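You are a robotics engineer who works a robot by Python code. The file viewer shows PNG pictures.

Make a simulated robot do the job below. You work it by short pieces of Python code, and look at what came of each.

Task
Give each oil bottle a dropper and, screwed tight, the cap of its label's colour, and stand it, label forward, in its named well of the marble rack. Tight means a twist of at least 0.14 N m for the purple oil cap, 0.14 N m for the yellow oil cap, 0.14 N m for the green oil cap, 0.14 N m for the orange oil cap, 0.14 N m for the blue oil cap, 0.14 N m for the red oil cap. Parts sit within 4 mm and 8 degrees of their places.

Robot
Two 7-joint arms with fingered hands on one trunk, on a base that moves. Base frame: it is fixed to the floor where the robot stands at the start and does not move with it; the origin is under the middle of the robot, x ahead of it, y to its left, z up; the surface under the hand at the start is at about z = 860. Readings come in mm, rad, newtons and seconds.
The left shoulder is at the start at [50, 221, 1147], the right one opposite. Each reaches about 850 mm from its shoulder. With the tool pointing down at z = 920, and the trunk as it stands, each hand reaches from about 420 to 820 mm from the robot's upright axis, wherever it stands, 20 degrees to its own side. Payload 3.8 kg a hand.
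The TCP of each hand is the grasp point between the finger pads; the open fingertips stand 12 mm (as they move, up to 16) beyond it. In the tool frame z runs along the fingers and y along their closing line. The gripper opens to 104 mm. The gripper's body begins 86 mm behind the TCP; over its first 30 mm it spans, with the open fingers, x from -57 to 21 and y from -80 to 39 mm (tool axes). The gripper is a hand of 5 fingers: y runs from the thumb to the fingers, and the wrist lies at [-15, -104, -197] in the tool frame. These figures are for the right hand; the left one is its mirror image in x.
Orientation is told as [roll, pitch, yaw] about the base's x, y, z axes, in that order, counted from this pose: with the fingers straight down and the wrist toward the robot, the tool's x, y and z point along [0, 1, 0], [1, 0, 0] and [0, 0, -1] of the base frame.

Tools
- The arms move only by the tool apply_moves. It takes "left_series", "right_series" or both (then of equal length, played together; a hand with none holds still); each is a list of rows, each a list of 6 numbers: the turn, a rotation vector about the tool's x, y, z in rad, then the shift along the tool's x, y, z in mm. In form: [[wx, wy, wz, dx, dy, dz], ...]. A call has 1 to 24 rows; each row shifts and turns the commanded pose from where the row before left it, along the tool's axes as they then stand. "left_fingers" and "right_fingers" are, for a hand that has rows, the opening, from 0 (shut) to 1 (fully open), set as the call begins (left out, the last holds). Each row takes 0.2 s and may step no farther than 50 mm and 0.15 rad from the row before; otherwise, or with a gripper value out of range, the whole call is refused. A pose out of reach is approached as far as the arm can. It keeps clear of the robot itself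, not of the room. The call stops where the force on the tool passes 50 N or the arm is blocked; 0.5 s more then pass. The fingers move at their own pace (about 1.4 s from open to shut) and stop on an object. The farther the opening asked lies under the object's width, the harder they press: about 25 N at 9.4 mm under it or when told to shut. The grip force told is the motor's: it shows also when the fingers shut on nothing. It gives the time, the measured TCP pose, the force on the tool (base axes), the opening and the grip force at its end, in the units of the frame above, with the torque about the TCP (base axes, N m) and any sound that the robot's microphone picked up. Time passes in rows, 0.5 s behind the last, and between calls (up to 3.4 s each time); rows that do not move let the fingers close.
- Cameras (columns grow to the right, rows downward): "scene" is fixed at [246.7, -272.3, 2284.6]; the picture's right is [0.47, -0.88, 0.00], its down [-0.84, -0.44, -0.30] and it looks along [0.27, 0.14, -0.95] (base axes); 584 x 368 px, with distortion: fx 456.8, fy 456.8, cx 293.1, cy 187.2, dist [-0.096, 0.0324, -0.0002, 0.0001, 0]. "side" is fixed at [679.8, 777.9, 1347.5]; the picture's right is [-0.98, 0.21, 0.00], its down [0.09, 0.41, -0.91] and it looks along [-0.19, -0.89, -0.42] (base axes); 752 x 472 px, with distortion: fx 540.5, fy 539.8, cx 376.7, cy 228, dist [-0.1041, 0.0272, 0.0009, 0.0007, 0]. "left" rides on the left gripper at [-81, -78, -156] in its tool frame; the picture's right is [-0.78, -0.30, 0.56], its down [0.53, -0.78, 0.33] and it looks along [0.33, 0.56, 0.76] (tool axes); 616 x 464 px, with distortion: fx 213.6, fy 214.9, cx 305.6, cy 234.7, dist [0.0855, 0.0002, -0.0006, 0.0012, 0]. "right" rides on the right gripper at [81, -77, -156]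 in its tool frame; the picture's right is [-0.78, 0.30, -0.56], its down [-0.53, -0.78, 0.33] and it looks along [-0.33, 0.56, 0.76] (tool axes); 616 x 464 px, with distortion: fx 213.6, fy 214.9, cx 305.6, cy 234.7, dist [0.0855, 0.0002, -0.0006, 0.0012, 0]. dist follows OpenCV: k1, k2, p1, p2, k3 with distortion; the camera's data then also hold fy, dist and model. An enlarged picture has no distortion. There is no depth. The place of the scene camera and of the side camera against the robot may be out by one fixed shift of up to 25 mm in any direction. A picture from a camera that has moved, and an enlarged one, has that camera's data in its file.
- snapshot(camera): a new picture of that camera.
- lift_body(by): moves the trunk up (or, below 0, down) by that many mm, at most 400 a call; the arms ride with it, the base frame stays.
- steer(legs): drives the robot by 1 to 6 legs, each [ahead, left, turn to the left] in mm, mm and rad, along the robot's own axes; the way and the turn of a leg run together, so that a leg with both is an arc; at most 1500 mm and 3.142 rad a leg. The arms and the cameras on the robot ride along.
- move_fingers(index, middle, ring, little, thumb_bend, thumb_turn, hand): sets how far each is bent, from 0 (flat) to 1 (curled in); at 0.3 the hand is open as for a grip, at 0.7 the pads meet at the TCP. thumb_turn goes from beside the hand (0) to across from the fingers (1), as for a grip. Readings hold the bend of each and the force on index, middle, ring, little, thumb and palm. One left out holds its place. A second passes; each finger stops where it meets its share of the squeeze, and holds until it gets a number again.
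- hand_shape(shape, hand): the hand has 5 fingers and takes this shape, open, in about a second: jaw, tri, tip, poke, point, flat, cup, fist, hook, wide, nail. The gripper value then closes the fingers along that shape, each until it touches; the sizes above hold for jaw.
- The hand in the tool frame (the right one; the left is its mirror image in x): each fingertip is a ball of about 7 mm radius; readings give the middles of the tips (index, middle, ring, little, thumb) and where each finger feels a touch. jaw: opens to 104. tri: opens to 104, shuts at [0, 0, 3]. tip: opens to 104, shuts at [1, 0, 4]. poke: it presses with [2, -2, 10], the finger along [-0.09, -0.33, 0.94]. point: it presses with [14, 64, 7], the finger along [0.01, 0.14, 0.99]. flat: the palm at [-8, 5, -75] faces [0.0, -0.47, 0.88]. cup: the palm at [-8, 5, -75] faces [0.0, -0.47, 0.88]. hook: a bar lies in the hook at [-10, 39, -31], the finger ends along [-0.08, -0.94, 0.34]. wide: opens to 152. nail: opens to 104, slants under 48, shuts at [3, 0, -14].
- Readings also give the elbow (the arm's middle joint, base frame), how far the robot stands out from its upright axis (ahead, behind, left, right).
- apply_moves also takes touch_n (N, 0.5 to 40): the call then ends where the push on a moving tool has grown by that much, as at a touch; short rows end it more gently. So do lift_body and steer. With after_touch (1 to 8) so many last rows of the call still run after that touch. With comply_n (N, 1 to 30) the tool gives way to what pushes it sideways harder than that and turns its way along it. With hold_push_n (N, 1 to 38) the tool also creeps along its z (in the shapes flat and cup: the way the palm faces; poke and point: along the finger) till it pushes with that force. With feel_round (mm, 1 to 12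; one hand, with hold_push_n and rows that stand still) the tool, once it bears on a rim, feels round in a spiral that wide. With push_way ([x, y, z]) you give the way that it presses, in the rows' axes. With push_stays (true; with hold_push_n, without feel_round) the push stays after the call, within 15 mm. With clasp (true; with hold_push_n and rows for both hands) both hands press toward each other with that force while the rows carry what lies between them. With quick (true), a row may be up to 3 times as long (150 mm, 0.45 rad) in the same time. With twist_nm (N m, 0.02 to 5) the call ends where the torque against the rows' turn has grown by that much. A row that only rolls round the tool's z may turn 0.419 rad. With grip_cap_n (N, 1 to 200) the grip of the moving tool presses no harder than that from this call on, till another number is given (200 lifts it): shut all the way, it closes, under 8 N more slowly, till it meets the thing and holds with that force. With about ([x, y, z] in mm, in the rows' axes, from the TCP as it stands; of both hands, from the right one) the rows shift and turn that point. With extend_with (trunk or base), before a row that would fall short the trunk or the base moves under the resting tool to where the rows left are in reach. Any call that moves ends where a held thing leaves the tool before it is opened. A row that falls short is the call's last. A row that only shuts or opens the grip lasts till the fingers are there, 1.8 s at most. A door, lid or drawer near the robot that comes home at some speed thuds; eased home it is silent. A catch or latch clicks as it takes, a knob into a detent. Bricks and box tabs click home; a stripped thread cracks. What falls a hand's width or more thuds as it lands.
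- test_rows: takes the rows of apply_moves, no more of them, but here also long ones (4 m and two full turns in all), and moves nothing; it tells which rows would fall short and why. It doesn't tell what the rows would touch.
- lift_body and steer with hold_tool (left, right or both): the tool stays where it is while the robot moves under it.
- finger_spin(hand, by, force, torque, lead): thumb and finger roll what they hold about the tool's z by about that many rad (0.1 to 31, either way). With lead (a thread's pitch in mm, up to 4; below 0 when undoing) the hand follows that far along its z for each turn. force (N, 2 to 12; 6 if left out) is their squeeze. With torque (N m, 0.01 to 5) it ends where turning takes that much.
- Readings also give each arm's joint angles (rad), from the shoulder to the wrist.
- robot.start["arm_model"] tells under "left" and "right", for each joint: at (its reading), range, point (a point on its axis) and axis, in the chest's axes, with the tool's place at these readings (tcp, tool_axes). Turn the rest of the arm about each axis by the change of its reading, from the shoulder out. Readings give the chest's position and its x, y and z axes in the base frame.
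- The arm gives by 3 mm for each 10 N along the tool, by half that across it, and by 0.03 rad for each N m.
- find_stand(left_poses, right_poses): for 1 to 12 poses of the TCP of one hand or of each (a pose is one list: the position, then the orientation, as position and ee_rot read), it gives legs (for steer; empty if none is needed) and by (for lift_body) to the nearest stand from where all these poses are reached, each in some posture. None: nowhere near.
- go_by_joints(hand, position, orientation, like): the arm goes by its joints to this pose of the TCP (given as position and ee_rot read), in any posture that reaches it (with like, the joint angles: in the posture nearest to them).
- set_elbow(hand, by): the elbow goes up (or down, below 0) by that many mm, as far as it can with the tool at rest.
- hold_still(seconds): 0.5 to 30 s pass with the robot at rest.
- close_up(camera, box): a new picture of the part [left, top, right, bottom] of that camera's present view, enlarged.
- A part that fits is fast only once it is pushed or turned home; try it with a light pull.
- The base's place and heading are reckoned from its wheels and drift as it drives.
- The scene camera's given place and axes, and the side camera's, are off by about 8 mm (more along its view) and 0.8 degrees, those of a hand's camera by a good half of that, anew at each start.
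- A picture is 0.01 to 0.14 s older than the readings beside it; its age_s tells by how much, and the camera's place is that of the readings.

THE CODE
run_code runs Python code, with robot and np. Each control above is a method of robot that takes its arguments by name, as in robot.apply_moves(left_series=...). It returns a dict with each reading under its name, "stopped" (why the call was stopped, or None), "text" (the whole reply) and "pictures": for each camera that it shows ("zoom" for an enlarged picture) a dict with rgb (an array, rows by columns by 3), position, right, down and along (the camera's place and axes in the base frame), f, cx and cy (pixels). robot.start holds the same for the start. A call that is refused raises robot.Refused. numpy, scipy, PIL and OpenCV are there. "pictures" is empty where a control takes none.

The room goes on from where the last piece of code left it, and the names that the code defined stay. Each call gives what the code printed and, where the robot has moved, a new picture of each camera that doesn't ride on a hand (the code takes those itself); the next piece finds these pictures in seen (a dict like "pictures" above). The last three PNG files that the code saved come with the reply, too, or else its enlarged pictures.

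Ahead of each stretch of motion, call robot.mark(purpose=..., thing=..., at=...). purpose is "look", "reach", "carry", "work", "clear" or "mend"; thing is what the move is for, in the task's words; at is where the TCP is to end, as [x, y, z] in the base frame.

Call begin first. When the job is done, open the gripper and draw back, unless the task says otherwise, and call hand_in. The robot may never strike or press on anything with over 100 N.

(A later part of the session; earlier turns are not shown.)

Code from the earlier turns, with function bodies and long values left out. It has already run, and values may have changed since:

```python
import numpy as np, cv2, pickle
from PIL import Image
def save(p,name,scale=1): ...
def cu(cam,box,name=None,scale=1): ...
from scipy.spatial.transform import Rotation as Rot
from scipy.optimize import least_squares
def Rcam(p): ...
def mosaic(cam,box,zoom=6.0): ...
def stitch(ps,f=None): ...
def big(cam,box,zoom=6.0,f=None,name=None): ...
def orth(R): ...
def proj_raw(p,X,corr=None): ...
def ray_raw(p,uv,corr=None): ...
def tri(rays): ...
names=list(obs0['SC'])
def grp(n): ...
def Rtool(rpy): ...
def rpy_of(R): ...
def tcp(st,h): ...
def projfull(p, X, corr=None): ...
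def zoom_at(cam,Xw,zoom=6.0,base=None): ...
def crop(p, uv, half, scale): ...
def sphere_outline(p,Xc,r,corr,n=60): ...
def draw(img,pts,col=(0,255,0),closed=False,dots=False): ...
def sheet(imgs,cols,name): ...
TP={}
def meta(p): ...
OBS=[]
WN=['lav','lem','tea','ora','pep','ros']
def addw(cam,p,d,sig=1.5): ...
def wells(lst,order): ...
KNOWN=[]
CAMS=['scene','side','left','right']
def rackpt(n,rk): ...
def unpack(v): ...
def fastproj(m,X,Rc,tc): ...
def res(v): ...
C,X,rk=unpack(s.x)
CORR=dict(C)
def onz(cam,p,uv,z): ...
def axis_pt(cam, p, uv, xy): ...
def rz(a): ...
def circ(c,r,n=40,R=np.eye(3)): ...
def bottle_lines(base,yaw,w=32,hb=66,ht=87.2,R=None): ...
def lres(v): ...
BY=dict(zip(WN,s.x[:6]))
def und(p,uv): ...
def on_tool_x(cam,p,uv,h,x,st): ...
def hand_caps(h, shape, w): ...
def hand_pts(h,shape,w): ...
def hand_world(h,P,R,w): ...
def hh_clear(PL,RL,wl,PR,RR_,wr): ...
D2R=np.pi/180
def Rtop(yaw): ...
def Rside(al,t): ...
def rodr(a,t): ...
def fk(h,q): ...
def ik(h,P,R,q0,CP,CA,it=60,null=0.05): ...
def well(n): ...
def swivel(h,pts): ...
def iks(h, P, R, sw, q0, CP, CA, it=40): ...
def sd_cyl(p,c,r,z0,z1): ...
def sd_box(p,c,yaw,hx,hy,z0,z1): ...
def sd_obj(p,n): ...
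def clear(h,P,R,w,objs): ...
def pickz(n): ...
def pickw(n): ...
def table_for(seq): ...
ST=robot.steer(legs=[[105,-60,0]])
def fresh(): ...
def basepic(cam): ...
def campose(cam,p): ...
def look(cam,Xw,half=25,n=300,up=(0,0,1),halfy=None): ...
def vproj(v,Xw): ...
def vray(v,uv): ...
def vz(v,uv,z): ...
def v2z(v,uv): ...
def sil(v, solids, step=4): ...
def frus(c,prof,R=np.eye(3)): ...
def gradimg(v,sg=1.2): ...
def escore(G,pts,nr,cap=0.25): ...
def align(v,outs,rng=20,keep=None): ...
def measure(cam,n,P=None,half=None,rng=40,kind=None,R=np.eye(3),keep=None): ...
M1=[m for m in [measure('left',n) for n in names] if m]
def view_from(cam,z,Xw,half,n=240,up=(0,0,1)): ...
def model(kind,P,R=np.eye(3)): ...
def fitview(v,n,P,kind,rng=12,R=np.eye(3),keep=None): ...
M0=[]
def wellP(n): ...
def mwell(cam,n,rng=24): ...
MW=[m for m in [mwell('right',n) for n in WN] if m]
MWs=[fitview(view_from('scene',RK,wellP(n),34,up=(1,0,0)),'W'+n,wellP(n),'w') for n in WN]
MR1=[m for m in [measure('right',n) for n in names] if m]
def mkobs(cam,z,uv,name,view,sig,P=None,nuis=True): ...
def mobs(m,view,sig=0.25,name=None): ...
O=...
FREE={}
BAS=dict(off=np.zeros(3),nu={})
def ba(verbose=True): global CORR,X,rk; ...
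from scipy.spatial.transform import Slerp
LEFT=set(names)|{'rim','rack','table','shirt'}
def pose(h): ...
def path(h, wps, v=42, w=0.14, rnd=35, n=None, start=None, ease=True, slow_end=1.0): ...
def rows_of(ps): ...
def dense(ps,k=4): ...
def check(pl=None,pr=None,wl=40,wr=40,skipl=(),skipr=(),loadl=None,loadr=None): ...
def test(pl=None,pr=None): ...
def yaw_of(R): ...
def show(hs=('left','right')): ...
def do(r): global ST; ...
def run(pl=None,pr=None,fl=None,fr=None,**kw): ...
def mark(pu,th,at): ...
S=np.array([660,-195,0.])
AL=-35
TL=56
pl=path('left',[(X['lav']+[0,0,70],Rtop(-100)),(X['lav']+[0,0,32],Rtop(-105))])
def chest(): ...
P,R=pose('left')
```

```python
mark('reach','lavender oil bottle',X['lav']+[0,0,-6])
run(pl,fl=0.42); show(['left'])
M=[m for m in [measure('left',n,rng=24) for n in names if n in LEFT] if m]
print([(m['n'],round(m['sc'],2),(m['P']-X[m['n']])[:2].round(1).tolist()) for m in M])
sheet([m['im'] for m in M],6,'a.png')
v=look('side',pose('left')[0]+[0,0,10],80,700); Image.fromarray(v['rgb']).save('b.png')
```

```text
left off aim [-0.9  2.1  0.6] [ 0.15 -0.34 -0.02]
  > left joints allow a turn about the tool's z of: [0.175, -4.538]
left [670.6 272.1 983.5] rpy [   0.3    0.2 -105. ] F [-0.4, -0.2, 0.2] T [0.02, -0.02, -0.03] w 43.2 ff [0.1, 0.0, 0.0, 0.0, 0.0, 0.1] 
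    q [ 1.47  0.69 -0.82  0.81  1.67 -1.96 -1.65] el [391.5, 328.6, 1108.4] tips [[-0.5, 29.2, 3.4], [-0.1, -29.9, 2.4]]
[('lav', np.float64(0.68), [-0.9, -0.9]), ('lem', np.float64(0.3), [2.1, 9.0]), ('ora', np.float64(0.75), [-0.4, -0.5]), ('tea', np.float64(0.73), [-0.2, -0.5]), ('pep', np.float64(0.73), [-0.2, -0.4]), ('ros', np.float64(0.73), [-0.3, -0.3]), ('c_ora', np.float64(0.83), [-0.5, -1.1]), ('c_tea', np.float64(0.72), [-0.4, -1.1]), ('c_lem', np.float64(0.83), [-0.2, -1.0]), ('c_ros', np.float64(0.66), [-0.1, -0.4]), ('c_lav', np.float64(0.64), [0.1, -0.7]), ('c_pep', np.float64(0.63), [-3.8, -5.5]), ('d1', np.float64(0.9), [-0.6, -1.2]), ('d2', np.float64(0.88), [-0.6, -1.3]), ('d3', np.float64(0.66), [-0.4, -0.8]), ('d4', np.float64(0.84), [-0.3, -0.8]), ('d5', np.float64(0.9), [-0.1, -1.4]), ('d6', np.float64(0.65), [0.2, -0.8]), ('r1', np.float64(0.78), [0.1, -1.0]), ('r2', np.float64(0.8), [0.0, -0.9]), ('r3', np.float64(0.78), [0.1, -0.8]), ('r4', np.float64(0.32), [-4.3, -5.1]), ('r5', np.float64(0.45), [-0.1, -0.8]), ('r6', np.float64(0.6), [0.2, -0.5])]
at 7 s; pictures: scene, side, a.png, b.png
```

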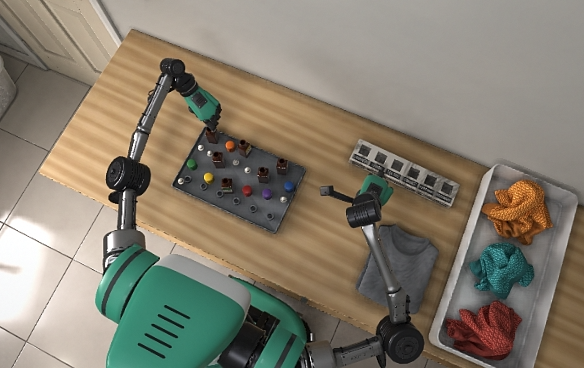

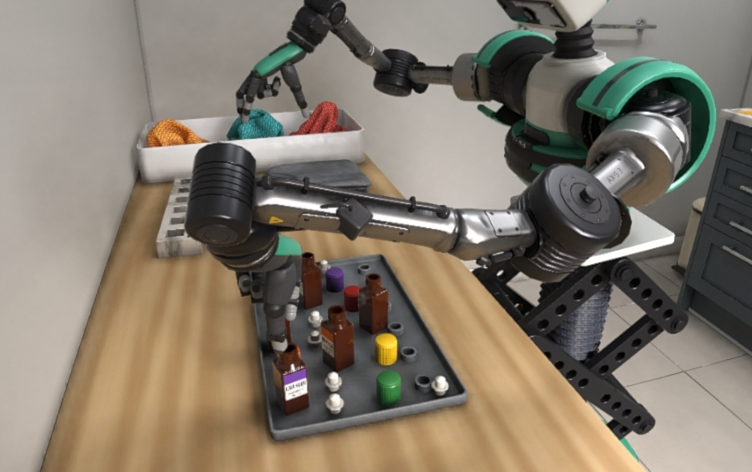

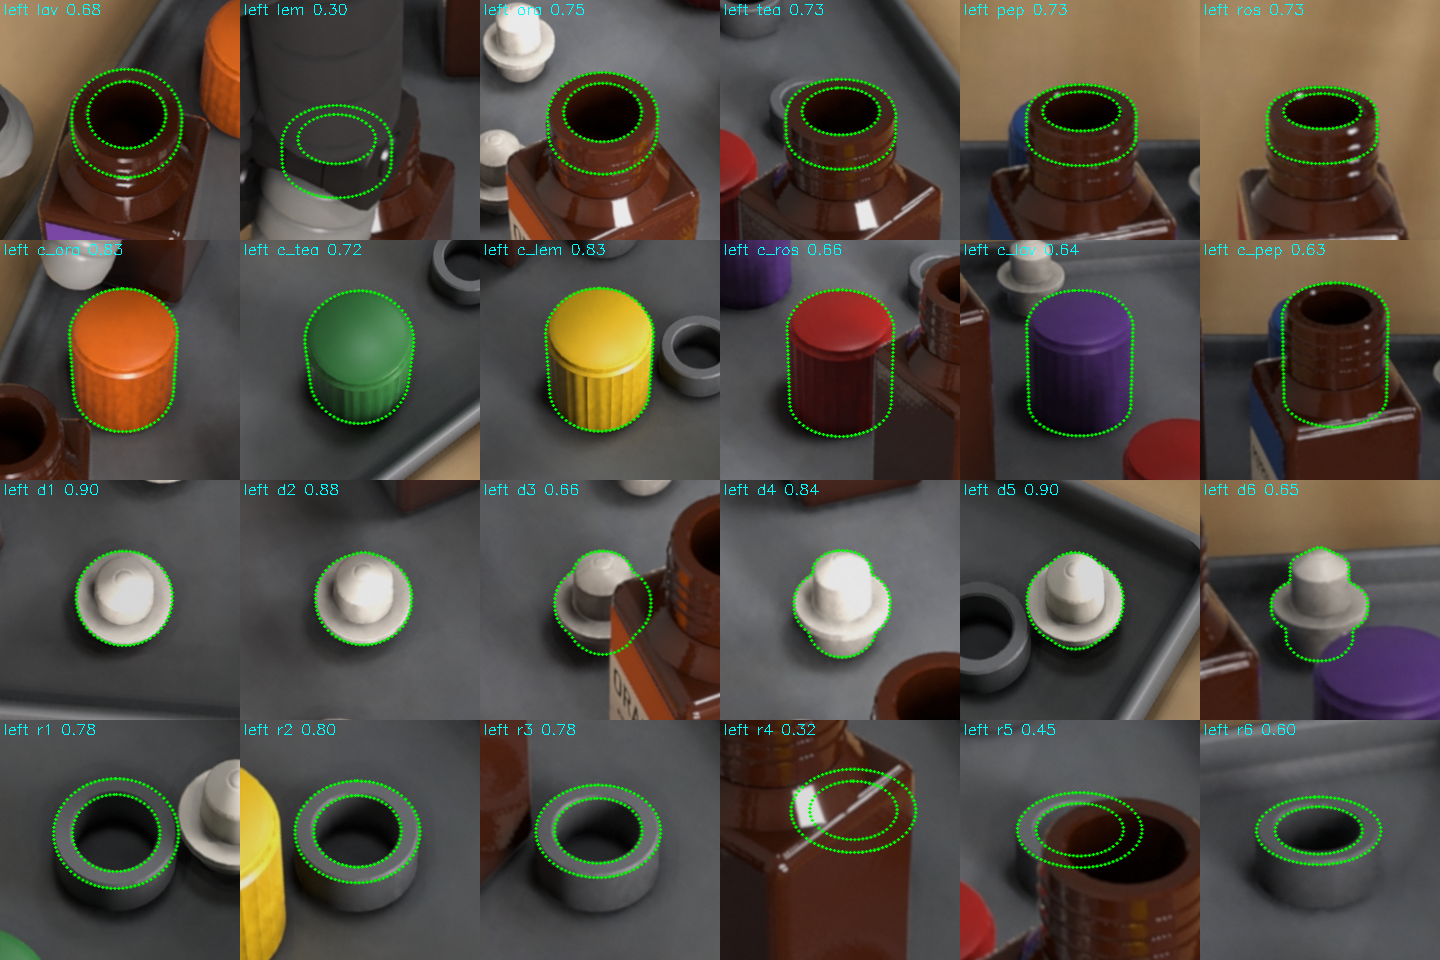

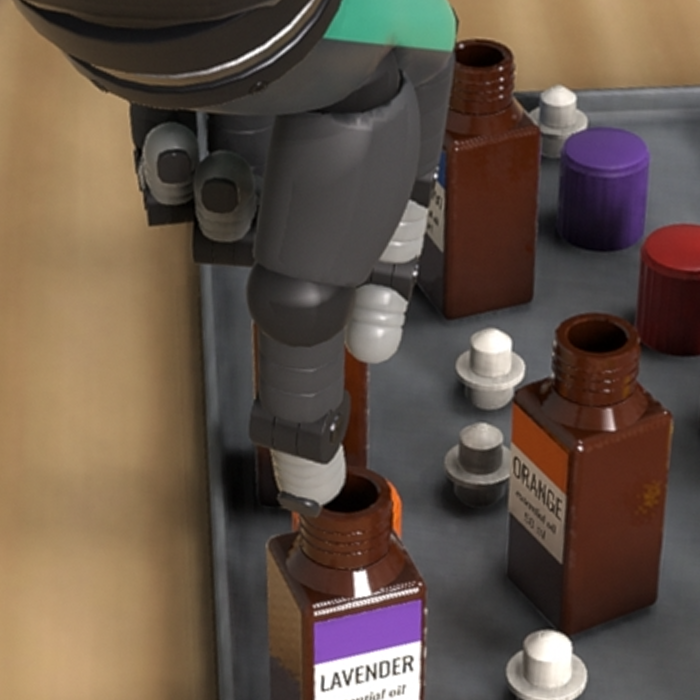

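```python
O+=[mobs(m,'left2') for m in M if m['n'] not in('lem','c_pep','r4','r5')]
ba()
def loc(n,view,cam='left'):
    return X[n]
print(X['lav'])
G=np.r_[X['lav'][:2],946.0]
pl=path('left',[(G,Rtop(-105))],v=16); print(check(pl,wl=43,skipl=['lav']))
run(pl); show(['left'])
m=measure('left','lav',rng=16); P,R=pose('left'); print(m['sc'],R.T@(m['P']-P))
v=look('left',P,45,500); v2=look('side',P,45,500); sheet([v['rgb'],v2['rgb']],2,'a.png')
```

```text
rms 0.65 worst [('scene', None, 'Wlem', 1.7), ('scene', None, 'w_pep_FL', 1.6), ('side', 'prepoint', None, 1.5), ('scene', None, 'Wtea', 1.5), ('scene', None, 'w_tea_BR', 1.4)]
scene [-0.016 -0.769  0.006] [ 6.907 -5.187  6.264] sd [3.  3.2 2.5]
side [-0.379  0.042 -0.101] [2.481 8.467 9.932] sd [1.3 0.9 1.4]
left [0.367 0.022 0.038] [-0.552  0.792  3.017] sd [0.5 0.5 0.7]
right [-0.177 -0.17  -0.257] [-1.876  0.617  8.985] sd [0.8 0.9 0.7]
z [950.934 897.331 890.168 875.371] [0.628 0.694 0.705 0.733] off [ 2.752 -2.017  0.001] rack [ 858.509 -199.623    0.02   893.745  860.442   58.068   34.317   47.553   31.473   32.612]
left1 [-0.5 -0.4 -0.8] [-0.09 -0.04 -0.29]
left2 [0.6 0.5 0.3] [-0.14  0.02 -0.28]
right0 [-1.  -1.  -0.9] [-0.11  0.14  0.49]
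right1 [0.7 1.5 0.5] [ 0.31 -0.13 -0.38]
[670.651 269.447 950.934]
{'left': (41.9, 'ora', 5.0), 'hands': (432.1, 0.0), 'rows': 5}
left off aim [-0.2  0.7 -0.9] [-0.1   0.08  0.03]
  > left joints allow a turn about the tool's z of: [0.175, -4.712]
left [670.5 270.1 945.1] rpy [  -0.1   -0.1 -105. ] F [-0.5, 0.6, 0.1] T [-0.01, 0.02, 0.01] w 43.2 ff [0.0, 0.0, 0.0, 0.0, 0.0, 0.0] 
    q [ 1.39  0.7  -0.81  0.82  1.66 -1.92 -1.68] el [390.4, 331.5, 1091.2] tips [[-0.5, 29.2, 3.4], [-0.1, -29.9, 2.4]]
0.7343305174159481 [ 1.409 -0.264 -5.836]
at 9 s; pictures: scene, side, a.png
```

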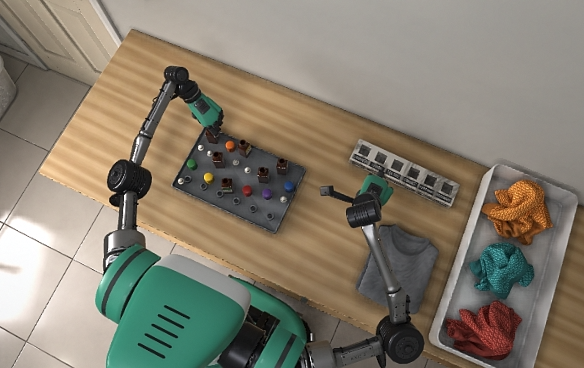

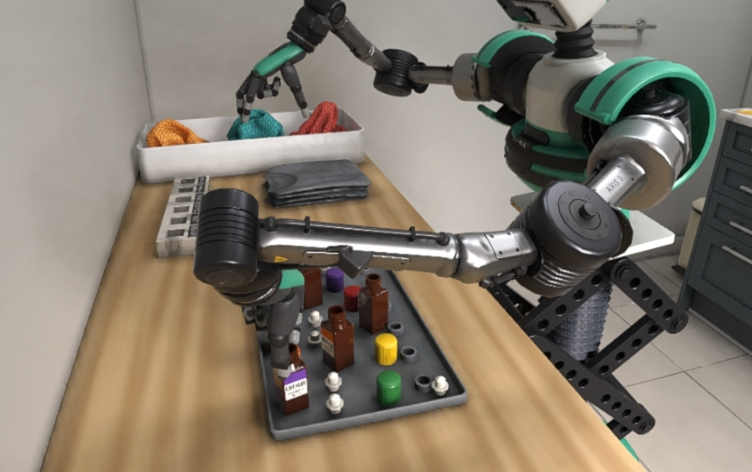

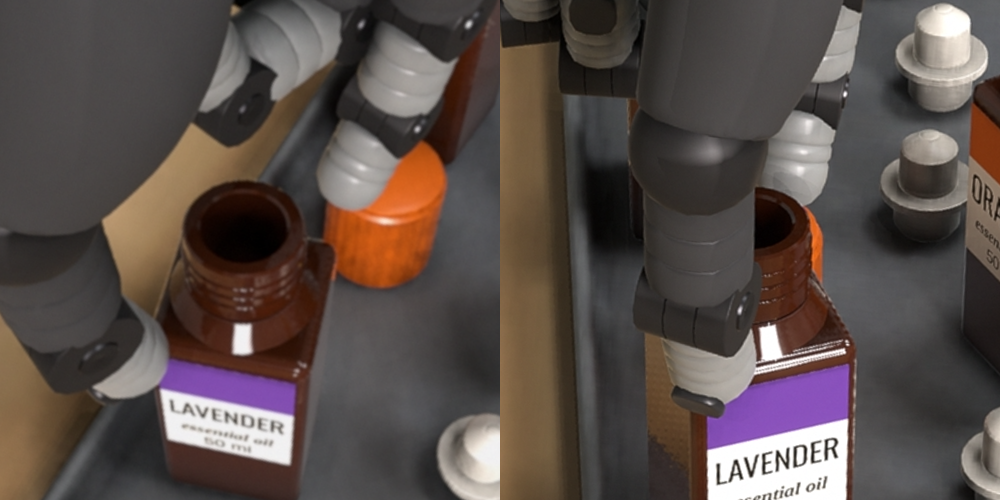

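```python
Z=[0.]*6
run([Z],fl=0.0,grip_cap_n=12); show(['left']); print(ST['left_finger_force'],ST['t'])
P,R=pose('left'); m=measure('left','lav',rng=16); ms=measure('side','lav',rng=16);  print(m['sc'],R.T@(m['P']-P),m['P']-X['lav'],ms['P']-X['lav'])
v=look('left',P,45,500); v2=look('side',P,45,500); sheet([v['rgb'],v2['rgb']],2,'a.png')
```

```text
> left joints allow a turn about the tool's z of: [0.175, -4.712]
left [670.6 270.  944.8] rpy [  -0.2   -0.1 -105. ] F [0.2, 0.3, -0.2] T [-0.02, -0.01, 0.0] w 16.9 ff [10.2, 0.0, 0.0, 0.1, 10.3, 0.0] 
    q [ 1.39  0.7  -0.81  0.82  1.66 -1.91 -1.68] el [389.5, 331.5, 1090.0] tips [[0.4, 14.3, 4.8], [0.2, -17.5, 2.1]]
11.7 10.7
0.7628469647340391 [ 1.637 -0.398 -6.14 ] [1.654 0.523 0.   ] [0.507 0.775 0.   ]
at 11 s; pictures: scene, side, a.png
```

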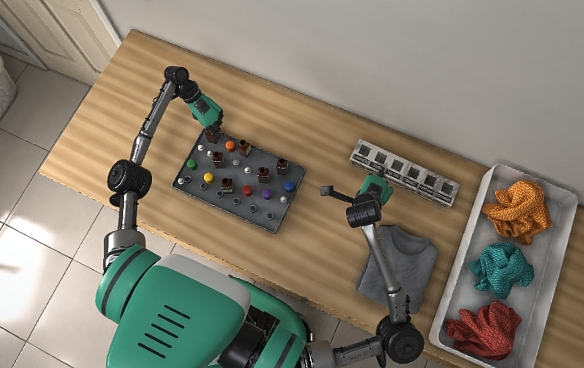

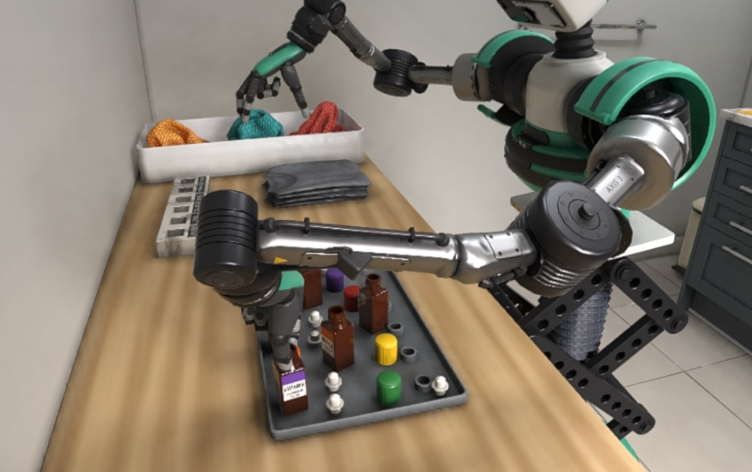

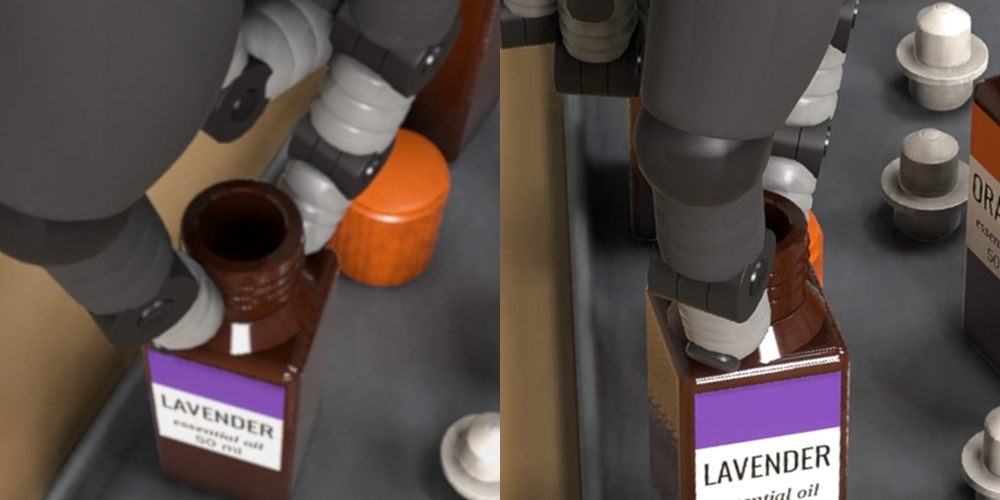

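```python
from scipy.optimize import minimize
def rsq(hw,r,z,n=4):
    o=[]
    for k,(sx,sy) in enumerate([(1,1),(-1,1),(-1,-1),(1,-1)]):
        for a in np.linspace(k*np.pi/2,(k+1)*np.pi/2,n): o.append([sx*(hw-r)+r*np.cos(a),sy*(hw-r)+r*np.sin(a),z])
    return np.array(o)
O3=np.zeros(3); BH=86.0; HW=16.0
def shape(kind):
    # solids (convex point sets) and painted lines (points, facing normal) in the part's frame
    if kind in('bottle','capped','dropped'):
        sol=[np.vstack([rsq(HW-1.2,1.2,0),rsq(HW,2,1.5),rsq(HW,2,63.8),rsq(HW-1.2,1.2,65.3)])]
        lab=np.array([[HW+.15,-13.25,61.6],[HW+.15,13.25,61.6],[HW+.15,13.25,25.8],[HW+.15,-13.25,25.8],[HW+.15,-13.25,61.6]])
        ln=[(lab,np.array([1.,0,0]))]
        if kind=='capped': sol.append(frus(np.array([0,0,CAPTOP]),[(0,6),(-0.6,13.6),(-2.0,14.4),(-3,14.8),(-31,14.8)]))
        else: sol.append(frus(np.array([0,0,BH]),[(0,10.7),(-1,11),(-15,11)]))
        if kind=='bottle': ln.append((circ([0,0,BH],7.75,40),np.array([0,0,1.])))
        return sol,ln
    if kind=='dropper': return model('d',np.array([0,0,24.]))[0],[]
    if kind=='cap': return model('c',np.array([0,0,31.]))[0],[]
CAPTOP=104.0
def edgepts(v,kind,P,R,step=5):
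    sol,ln=shape(kind); hulls=[]; A=[];B=[]
    for s_ in sol:
        q=vproj(v,s_@R.T+P).astype(np.float32); i=cv2.convexHull(q,returnPoints=False)[:,0]; hulls.append((s_[np.r_[i,i[0]]],q[i]))
    def samp(L):
        q=vproj(v,L@R.T+P); d=np.r_[0,np.cumsum(np.linalg.norm(np.diff(q,axis=0),axis=1)+1e-6)]; t=np.arange(step/2,d[-1]-1,step)
        f=lambda t: np.c_[[np.interp(t,d,L[:,k]) for k in range(3)]].T
        return f(t),f(t+0.7)
    for k,(L,_) in enumerate(hulls):
        a,b=samp(L); q=vproj(v,a@R.T+P)
        ok=np.array([all(cv2.pointPolygonTest(hq,(float(x),float(y)),True)<-1 for j,(_,hq) in enumerate(hulls) if j!=k) for x,y in q]); A.append(a[ok]);B.append(b[ok])
    for L,nn in ln:
        dv=v['c']-(P+R@L.mean(0))
        if (R@nn)@dv/np.linalg.norm(dv)>0.15: a,b=samp(L);A.append(a);B.append(b)
    return np.vstack(A),np.vstack(B)
def occluded(v,Xw,hands):
    # points hidden behind the hands' clearance models
    o=np.zeros(len(Xw),bool)
    for h in hands:
        p,r=hand_world(h,*pose(h),ST[h+'_grip_width']); k=np.linalg.norm(p-v['c'],axis=1)>45; p,r=p[k],r[k]
        d=Xw-v['c']; D=np.linalg.norm(d,axis=1); d=d/D[:,None]; t=d@(p-v['c']).T
        dist2=((p-v['c'])**2).sum(1)[None]-t*t; o|=((dist2<(r[None]-0.5)**2)&(t<D[:,None]+2)&(t>0)).any(1)
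    return o
def fitpose(views,kind,P,R,free=(0,1,5),pivot=O3,hands=('left','right'),grid=None,coarse=4.0,prior=None):
    views=[v for v in views if v is not None]; sc=np.array([1,1,1,0.03,0.03,0.03]); free=list(free); P=np.array(P,float); P00,R00=P.copy(),R.copy()
    def app(x):
        d=np.zeros(6); d[free]=x; d*=sc; Rn=Rot.from_rotvec(d[3:]).as_matrix()@R; return P+R@pivot+d[:3]-Rn@pivot,Rn
    for it,sg in enumerate((coarse,coarse/2,1.2)):
        E=[]
        for v in views:
            a,b=edgepts(v,kind,P,R); k=~occluded(v,a@R.T+P,hands); q=vproj(v,a@R.T+P); h,w=v['rgb'].shape[:2]; k&=(q[:,0]>3)&(q[:,1]>3)&(q[:,0]<w-3)&(q[:,1]<h-3)
            E.append((v,a[k],b[k],gradimg(v,sg)))
        def cost(x):
            Pn,Rn=app(x); s=0;n=0
            for v,a,b,G in E:
                if len(a)==0: continue
                qa,qb=vproj(v,a@Rn.T+Pn),vproj(v,b@Rn.T+Pn); t=qb-qa; t/=np.linalg.norm(t,axis=1)[:,None]+1e-9
                s+=escore(G,qa,np.c_[-t[:,1],t[:,0]],0.45/np.sqrt(sg)).sum(); n+=len(a)
            return -s/n
        x0=np.zeros(len(free))
        if it==0 and grid is not None:
            import itertools
            cand=[np.array(c,float) for c in itertools.product(*grid)]; x0=min(cand,key=cost)
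        r=minimize(cost,x0,method='Nelder-Mead',options=dict(initial_simplex=np.r_[[x0],x0+np.eye(len(free))*sg/4],xatol=0.02,fatol=1e-5,maxfev=600))
        P,R=app(r.x)
    ims=[]
    for v,a,b,G in E:
        im=v['rgb'].copy(); draw(im,vproj(v,a@R.T+P),dots=True); ims.append(im)
    return P,R,-r.fun,ims
def byaw(R): return np.degrees(np.arctan2(R[1,0],R[0,0]))
def tilt(R): return np.degrees(R[:2,2]).round(1)
B0=np.r_[X['lav'][:2],865.]
V=[look('left',B0+[0,0,48],52,420),look('side',B0+[0,0,45],55,420),look('scene',B0+[0,0,45],45,420,up=(1,0,0))]
Pb,Rb,sc,ims=fitpose(V,'bottle',B0,rz(BY['lav']),free=(0,1,2,3,4,5),pivot=np.array([0,0,60.]),grid=[[0],[0],[0],[0],[0],range(-8,9)])
print(Pb,byaw(Rb),tilt(Rb),sc); sheet(ims,3,'a.png')
```

```text
[671.206 271.09  865.985] 102.68616333163526 [ 0.4 -0.3] 0.5823398075100191
at 11 s; pictures: a.png
```

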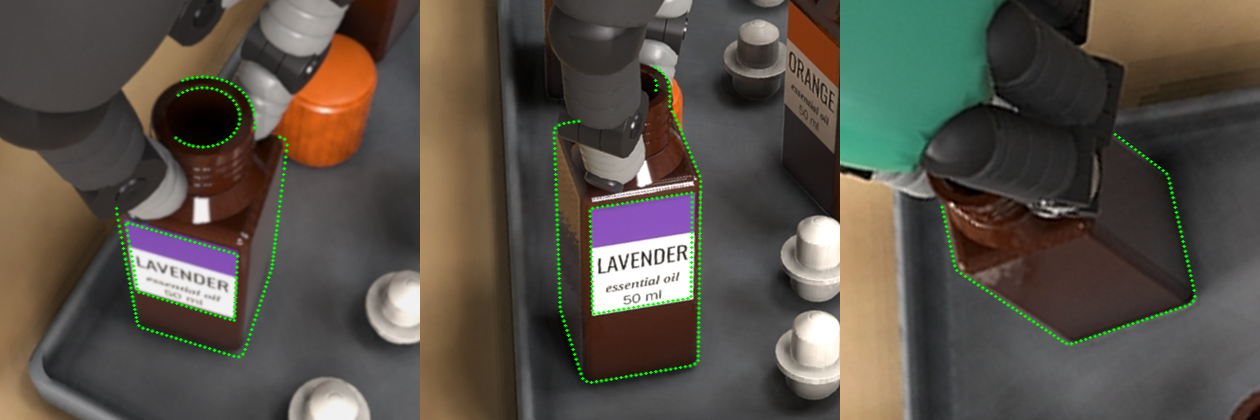

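```python
PL,RL_=pose('left'); HOLD=(RL_.T@(Pb-PL),RL_.T@Rb); print(HOLD[0])
ypl=-105+((AL-90)%360-byaw(Rb)); print(ypl)
for w in ([600,-330,1030],[620,-340,1030],[600,-300,1000],[580,-330,1000],[640,-380,1030]):
    print(w,[round(hh_clear(S+[0,0,z],Rtop(ypl),17,np.array(w,float),Rside(AL,TL),70)) for z in (940,1000,1060)],iks('right',np.array(w,float),Rside(AL,TL),70*D2R,[1.0,0.6,-1.0,1.6,0.2,-1.0,2.0],*chest())[0].round(2))
LOADB=(np.array([[0,0,z] for z in (-62,-45,-30)])*-1.0,np.full(3,23.0))
PLc=S-Rtop(ypl)@HOLD[0]+[0,0,860]; print(PLc)
pl=path('left',[(np.r_[PL[:2],1062],Rtop(-100)),(np.r_[672,-70,1062],None),(np.r_[PLc[:2],1000],Rtop(ypl-6)),(PLc+[0,0,10],Rtop(ypl))],v=46,w=0.148,rnd=60)
print(check(pl,wl=17,skipl=['lav'],loadl=LOADB)); print(test(pl))
```

```text
[ 0.541 -1.368 78.811]
27.31383666836473
[600, -330, 1030] [45, 74, 86] [-0.43  1.22  0.62  2.37  0.91 -0.76  1.7 ]
[620, -340, 1030] [46, 70, 83] [-0.3   1.25  0.5   2.28  0.94 -0.75  1.66]
[600, -300, 1000] [47, 57, 83] [-0.28  1.21  0.35  2.4   0.7  -0.77  1.83]
[580, -330, 1000] [69, 91, 112] [-0.59  1.14  0.67  2.42  0.83 -0.7   1.69]
[640, -380, 1030] [57, 94, 96] [-0.29  1.27  0.51  2.14  1.1  -0.69  1.48]
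[ 661.463 -194.853  938.811]
{'left': (47.0, 'ora', 0.0), 'left load': (-0.5, 'rim', 0.0), 'hands': (-26.0, 16.0), 'rows': 20}
every row is in reach
left fingertips at the last pose, as now bent (base frame): [[674.0, -189.0, 946.0], [655.0, -188.0, 1001.0], [644.0, -176.0, 1010.0], [639.0, -166.0, 1015.0], [647.0, -202.0, 948.0]]
at 11 s; pictures: scene, side
```

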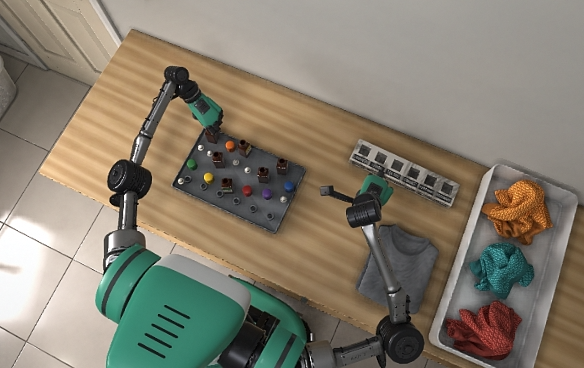

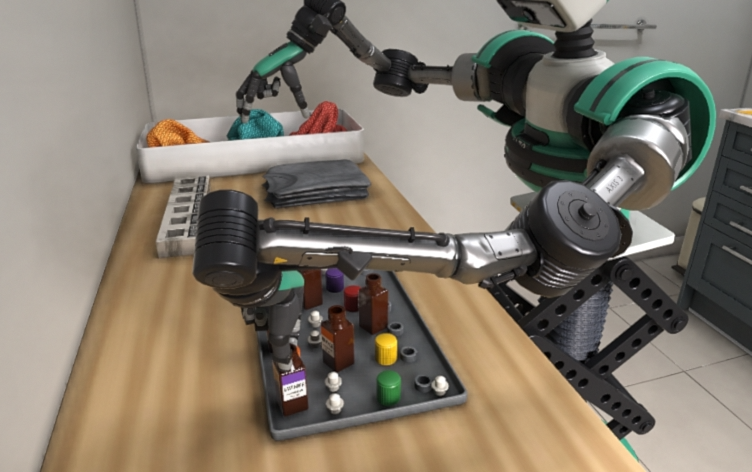

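```python
WAIT=np.array([625,-345,1020.])
qw=iks('right',WAIT,Rside(AL,TL),62*D2R,[1.0,0.6,-1.0,1.6,0.2,-1.0,2.0],*chest()); print(qw[0],qw[2][3])
mark('reach','lavender oil bottle',S+[0,0,912])
do(robot.go_by_joints(hand='right',position=WAIT.tolist(),orientation=rpy_of(Rside(AL,TL)).tolist(),like=qw[0].tolist())); show(); print(ST['t'],ST['chest position'])
```

```text
[-0.143  1.123  0.374  2.256  0.934 -0.816  1.537] [ 149.506 -548.959 1026.21 ]
left [670.5 270.  944.9] rpy [  -0.2   -0.1 -105. ] F [-0.5, 0.8, -0.2] T [-0.04, 0.0, 0.0] w 16.6 ff [10.0, 0.1, 0.1, 0.0, 10.2, 0.1] 
    q [ 1.39  0.69 -0.81  0.81  1.66 -1.91 -1.69] el [389.0, 330.6, 1091.1] tips [[0.4, 14.3, 4.8], [-1.1, -17.0, 3.4]]
right [ 623.2 -345.5 1019.1] rpy [ 56.    0.3 -35. ] F [-0.9, 0.6, -0.3] T [0.01, 0.03, 0.03] w 101.8 ff [0.0, 0.0, 0.0, 0.0, 0.0, 0.0] 
    q [-0.23  1.2   0.42  2.25  0.94 -0.75  1.61] el [147.6, -559.7, 1048.8] tips [[9.9, 58.2, 3.4], [-9.2, 59.6, 3.8], [-0.3, -60.8, 2.1]]
15.3 [116.6, -60.5, 1154.0]
at 15 s; pictures: scene, side
```

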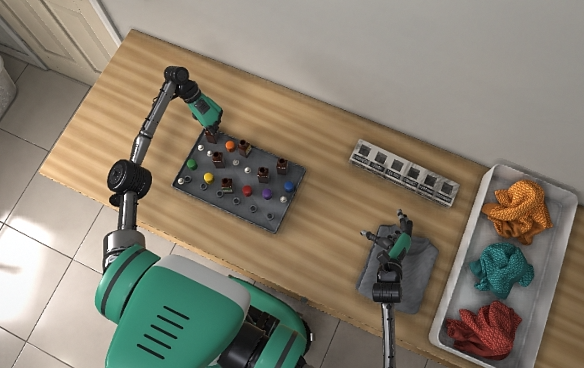

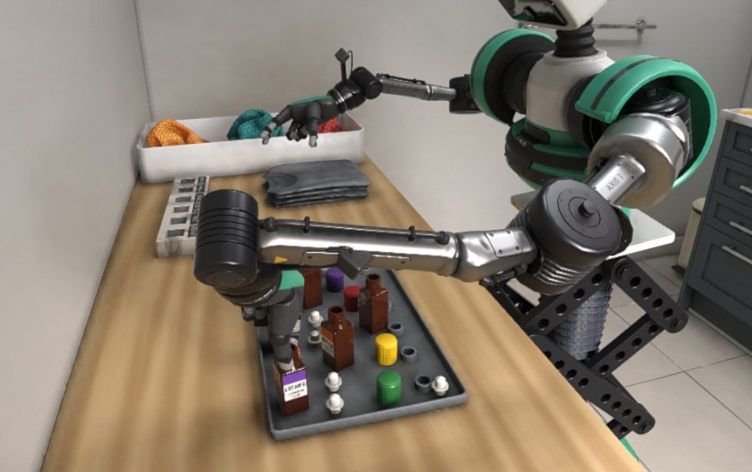

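```python
def survey(cam,view,minsc=0.66,show_=False,maxd=4.0,wells=True,ns=None):
    M=[]
    for n in (ns or [n for n in names if n in LEFT]):
        if occluded(dict(c=campose(cam,basepic(cam))[0]),X[n][None],('left','right'))[0]: continue
        m=measure(cam,n,rng=16)
        if m: M.append(m)
    if wells:
        for n in WN:
            if 'in_'+n in LEFT or occluded(dict(c=campose(cam,basepic(cam))[0]),wellP(n)[None],('left','right'))[0]: continue
            m=mwell(cam,n,12)
            if m: M.append(m)
    ref=lambda m: wellP(m['n'][1:]) if m['n'][0]=='W' else X[m['n']]
    G=[m for m in M if m['sc']>minsc and np.linalg.norm(np.cross(ref(m)-m['ray'][0],m['ray'][1]))<maxd]
    print(cam,[(m['n'],(m['P']-ref(m))[:2].round(1).tolist()) for m in G],'left out',[m['n'] for m in M if not any(m is g for g in G)])
    if view: O.extend(mobs(m,view,0.3) for m in G)
    if show_: sheet([m['im'] for m in M],6,'s.png')
    return G
LEFT.discard('lav')
G=survey('right','right2',show_=True); ba()
```

```text
right [('ros', [-1.1, -1.8]), ('c_pep', [-1.2, -0.5]), ('Wlav', [-3.7, -1.8]), ('Wlem', [-4.1, -1.3]), ('Wtea', [-4.5, -1.0]), ('Wora', [-4.8, -0.5]), ('Wpep', [-5.1, -0.2]), ('Wros', [-5.6, 0.1])] left out []
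rms 0.65 worst [('scene', None, 'Wlem', 1.7), ('side', 'prepoint', None, 1.7), ('scene', None, 'w_pep_FL', 1.6), ('scene', None, 'Wtea', 1.4), ('scene', None, 'w_tea_BR', 1.4)]
scene [-0.032 -0.79   0.084] [ 6.933 -5.142  7.554] sd [2.9 3.1 1.9]
side [-0.378  0.135 -0.107] [ 1.53   8.707 10.228] sd [1.2 0.9 1.3]
left [0.376 0.039 0.085] [-0.467  0.941  3.251] sd [0.5 0.5 0.7]
right [-0.237 -0.275 -0.339] [-1.927  0.086  9.149] sd [0.7 0.7 0.7]
z [950.761 897.246 890.07  875.317] [0.549 0.593 0.603 0.629] off [ 2.498 -2.057 -0.001] rack [ 857.542 -199.471    0.018  893.428  860.204   58.015   34.28    47.514   31.435   32.561]
left2 [1.2 0.8 0.3] [-0.11 -0.02 -0.32]
right0 [-1.1 -0.4 -0.3] [-0.1   0.14  0.49]
right1 [-0.7  1.8  1.3] [ 0.36  0.01 -0.49]
right2 [ 2.4 -1.3 -1.4] [-0.14 -0.26  0.08]
at 15 s; pictures: s.png
```

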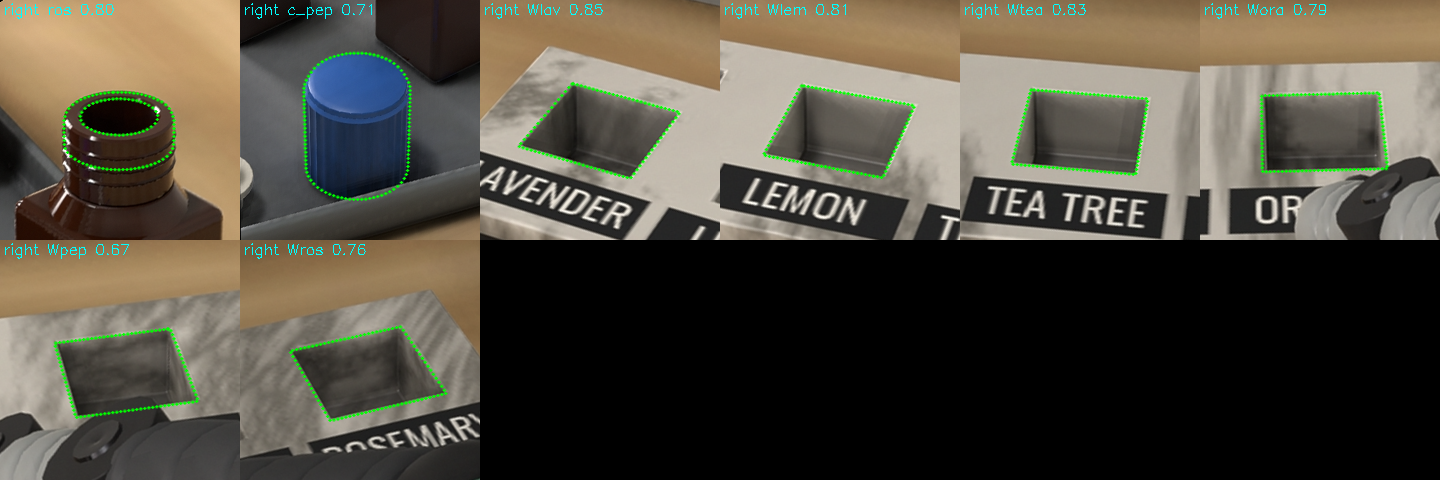

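```python
PL,RL_=pose('left')
pl=path('left',[(np.r_[PL[:2],1062],Rtop(-100)),(np.r_[672,-70,1062],None),(np.r_[PLc[:2],1000],Rtop(ypl-6)),(PLc+[0,0,8],Rtop(ypl))],v=46,w=0.148,rnd=60)
print(check(pl,wl=17,wr=102,loadl=LOADB))
mark('carry','lavender oil bottle',PLc)
run(pl); show(['left'])
def bottle_views(B,cams=('left','right','side','scene')):
    return [look(c,B+[0,0,48],60,360,up=(1,0,0) if c=='scene' else (0,0,1)) for c in cams]
PL,RL_=pose('left'); B0=PL+RL_@HOLD[0]
Pb,Rb,sc,ims=fitpose(bottle_views(B0),'bottle',B0,RL_@HOLD[1],free=(0,1,2,3,4,5),pivot=np.array([0,0,70.]),grid=[[0],[0],[0],range(-4,5,2),range(-4,5,2),range(-4,5,2)])
print(Pb,B0,byaw(Rb),tilt(Rb),sc); sheet(ims,4,'a.png')
```

```text
{'left': (47.1, 'ora', 0.0), 'left load': (-0.4, 'rim', 0.0), 'hands': (59.6, 20.0), 'rows': 20}
left off aim [-0.6 -1.4 -0.6] [-0.08  0.02 -0.04]
  > left joints allow a turn about the tool's z of: [2.443, -0.349]
left [ 660.9 -196.3  946.2] rpy [-0.1  0.1 27.3] F [0.7, 0.7, -0.8] T [0.0, -0.01, 0.01] w 17.9 ff [10.4, 0.0, 0.0, 0.0, 10.5, 0.1] 
    q [ 1.67 -0.2  -1.53  1.07  0.87 -1.7   1.7 ] el [436.1, 73.7, 1136.3] tips [[-1.5, 12.4, 4.5], [1.0, -16.6, 2.9]]
[ 660.17  -199.889  867.286] [ 659.403 -196.552  867.39 ] -126.032888080733 [-0.3  1.6] 0.5665605778966355
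at 20 s; pictures: scene, side, a.png
```

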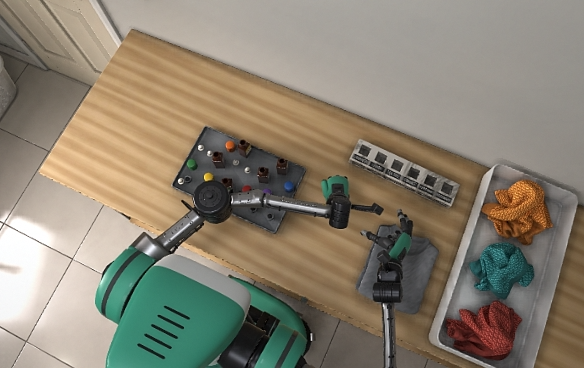

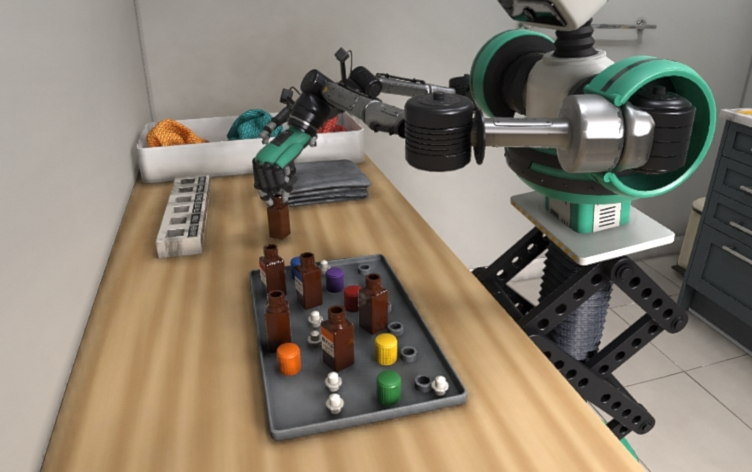

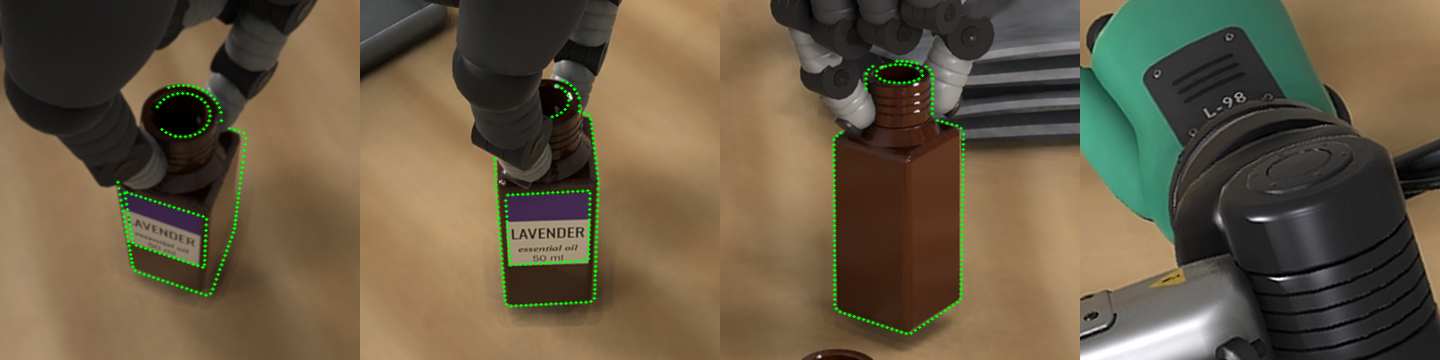

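```python
run([[0,0,0,0,0,3.0],[0,0,0,0,0,2.5]]+[[0,0,0,0,0,1.2]]*4,touch_n=2.5); show(['left'])
PL,RL_=pose('left'); B0=Pb-[0,0,7]
Pb,Rb,sc,ims=fitpose(bottle_views(B0,('left','right','side')),'bottle',B0,Rb,free=(0,1,2,3,4,5),pivot=np.array([0,0,70.]))
print(Pb,byaw(Rb),tilt(Rb),sc)
```

```text
STOPPED: stopped in row 6 (left hand): the force on the tool changed by as much as was asked; the commanded pose now lies on the row's line, as far along as the tool got
  > left joints allow a turn about the tool's z of: [2.443, -0.349]
  > stopped in row 6 (left hand): the force on the tool changed by as much as was asked; the commanded pose now lies on the row's line, as far along as the tool got
left [ 661.5 -198.   939.1] rpy [-0.1  0.1 27.2] F [0.9, -0.6, 0.6] T [0.03, -0.02, 0.02] w 18.4 ff [10.7, 0.0, 0.0, 0.0, 10.7, 0.0] 
    q [ 1.66 -0.2  -1.53  1.06  0.86 -1.69  1.7 ] el [436.7, 74.8, 1137.1] tips [[-0.3, 12.6, 3.0], [-1.2, -16.9, 3.0]]
[ 661.443 -198.589  859.407] -125.19655695367071 [-0.3  0.1] 0.5586220370546213
at 22 s; pictures: scene, side, 220_zoom.png, 222_zoom.png, 224_zoom.png
```

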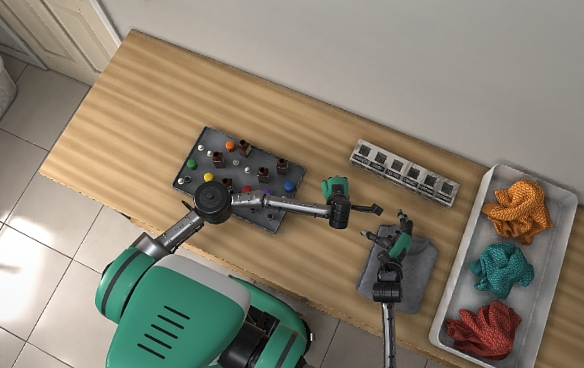

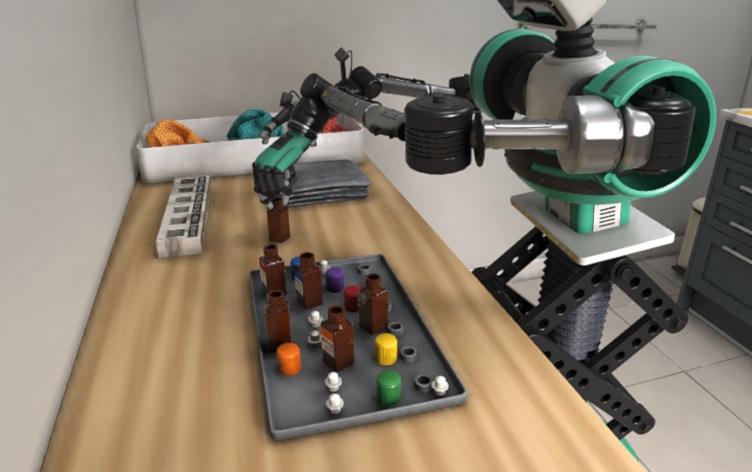

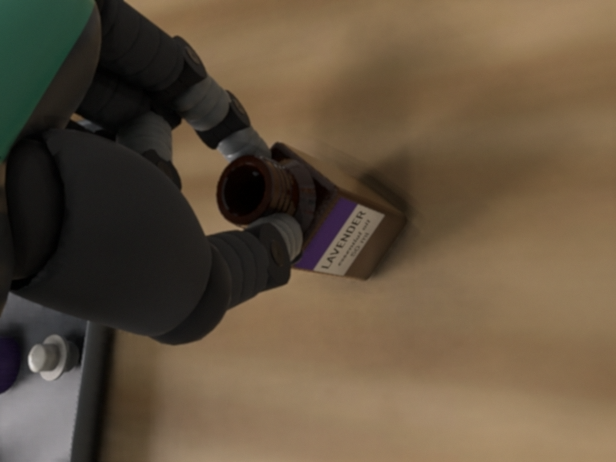

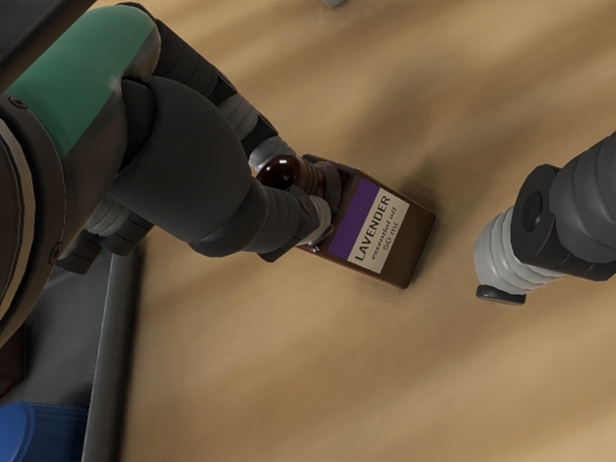

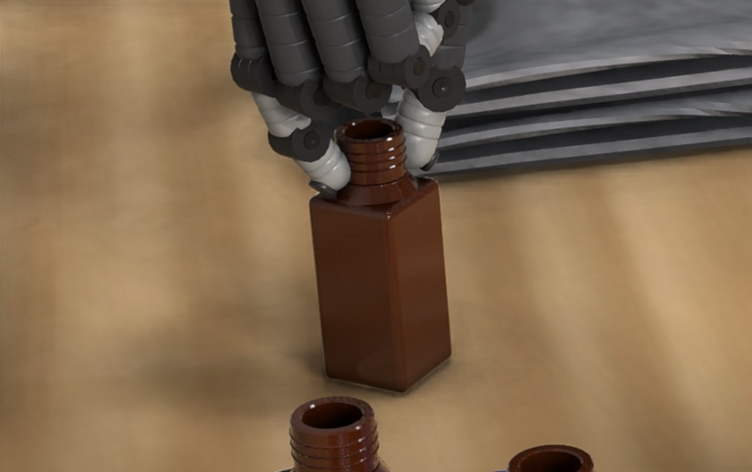

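```python
def tiny(): Image.fromarray(np.zeros((8,8,3),np.uint8)).save('t.png')
def pad(ps,before=0,n=None):
    ps=[ps[0]]*before+list(ps)
    return ps+[ps[-1]]*((n+1-len(ps)) if n else 0)
def both(pl,pr,bl=0,br=0):
    n=max(len(pl)+bl,len(pr)+br)-1; return pad(pl,bl,n),pad(pr,br,n)
_sd=sd_obj
def sd_obj(p,n):
    if n=='spot': return np.minimum(sd_box(p,SPOT['P'],SPOT['yaw'],16,16,860,925),sd_cyl(p,SPOT['P'],SPOT['r'],860,SPOT['top']))
    if n=='rim': return _sd(p+[-2.7,1.9,2],n)
    return _sd(p,n)
SPOT=dict(P=Pb.copy(),yaw=byaw(Rb)*D2R,r=11,top=946); LEFT.add('spot')
def rgrasp(Pb,yaw):
    R=Rside(yaw+90,TL); f=R[:,2]*[1,1,0]; f/=np.linalg.norm(f); return np.r_[Pb[:2],860+52]-2.9*f,R
GR,RG=rgrasp(Pb,byaw(Rb))
PL,RL_=pose('left'); D=X['d1']
pl=path('left',[(PL+[0,0,75],Rtop(25)),(np.r_[D[:2],1005]+[0,-30,0],Rtop(0)),(np.r_[D[:2],918],Rtop(0))],v=48,rnd=45)
pr=path('right',[(GR-RG[:,2]*85,RG),(GR,RG)],v=24,rnd=45)
pl,pr=both(pl,pr,1,7)
print(check(pl,pr,wl=35,wr=58)); print(check(pl,pr,wl=35,wr=58,skipl=['spot'],skipr=['spot'])); print(test(pl,pr)); tiny()
```

```text
{'left': (3.8, 'spot', 0.0), 'right': (11.0, 'spot', 16.25), 'hands': (51.4, 0.0), 'rows': 18}
{'left': (23.1, 'd1', 16.0), 'right': (28.5, 'table', 18.0), 'hands': (51.4, 0.0), 'rows': 18}
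every row is in reach
left fingertips at the last pose, as now bent (base frame): [[633.0, 291.0, 916.0], [618.0, 301.0, 977.0], [616.0, 317.0, 985.0], [615.0, 329.0, 990.0], [603.0, 291.0, 916.0]]
right fingertips at the last pose, as now bent (base frame): [[713.0, -228.0, 919.0], [708.0, -236.0, 903.0], [620.0, -244.0, 923.0], [613.0, -255.0, 917.0], [613.0, -164.0, 912.0]]
at 22 s; pictures: scene, side, t.png
```

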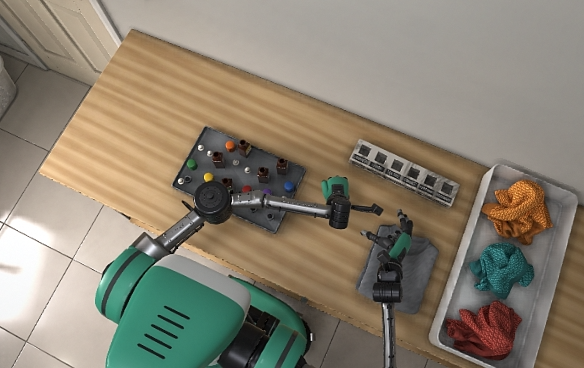

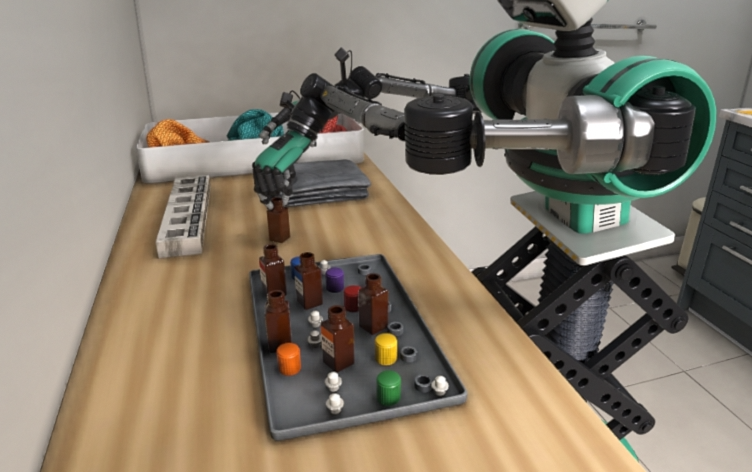

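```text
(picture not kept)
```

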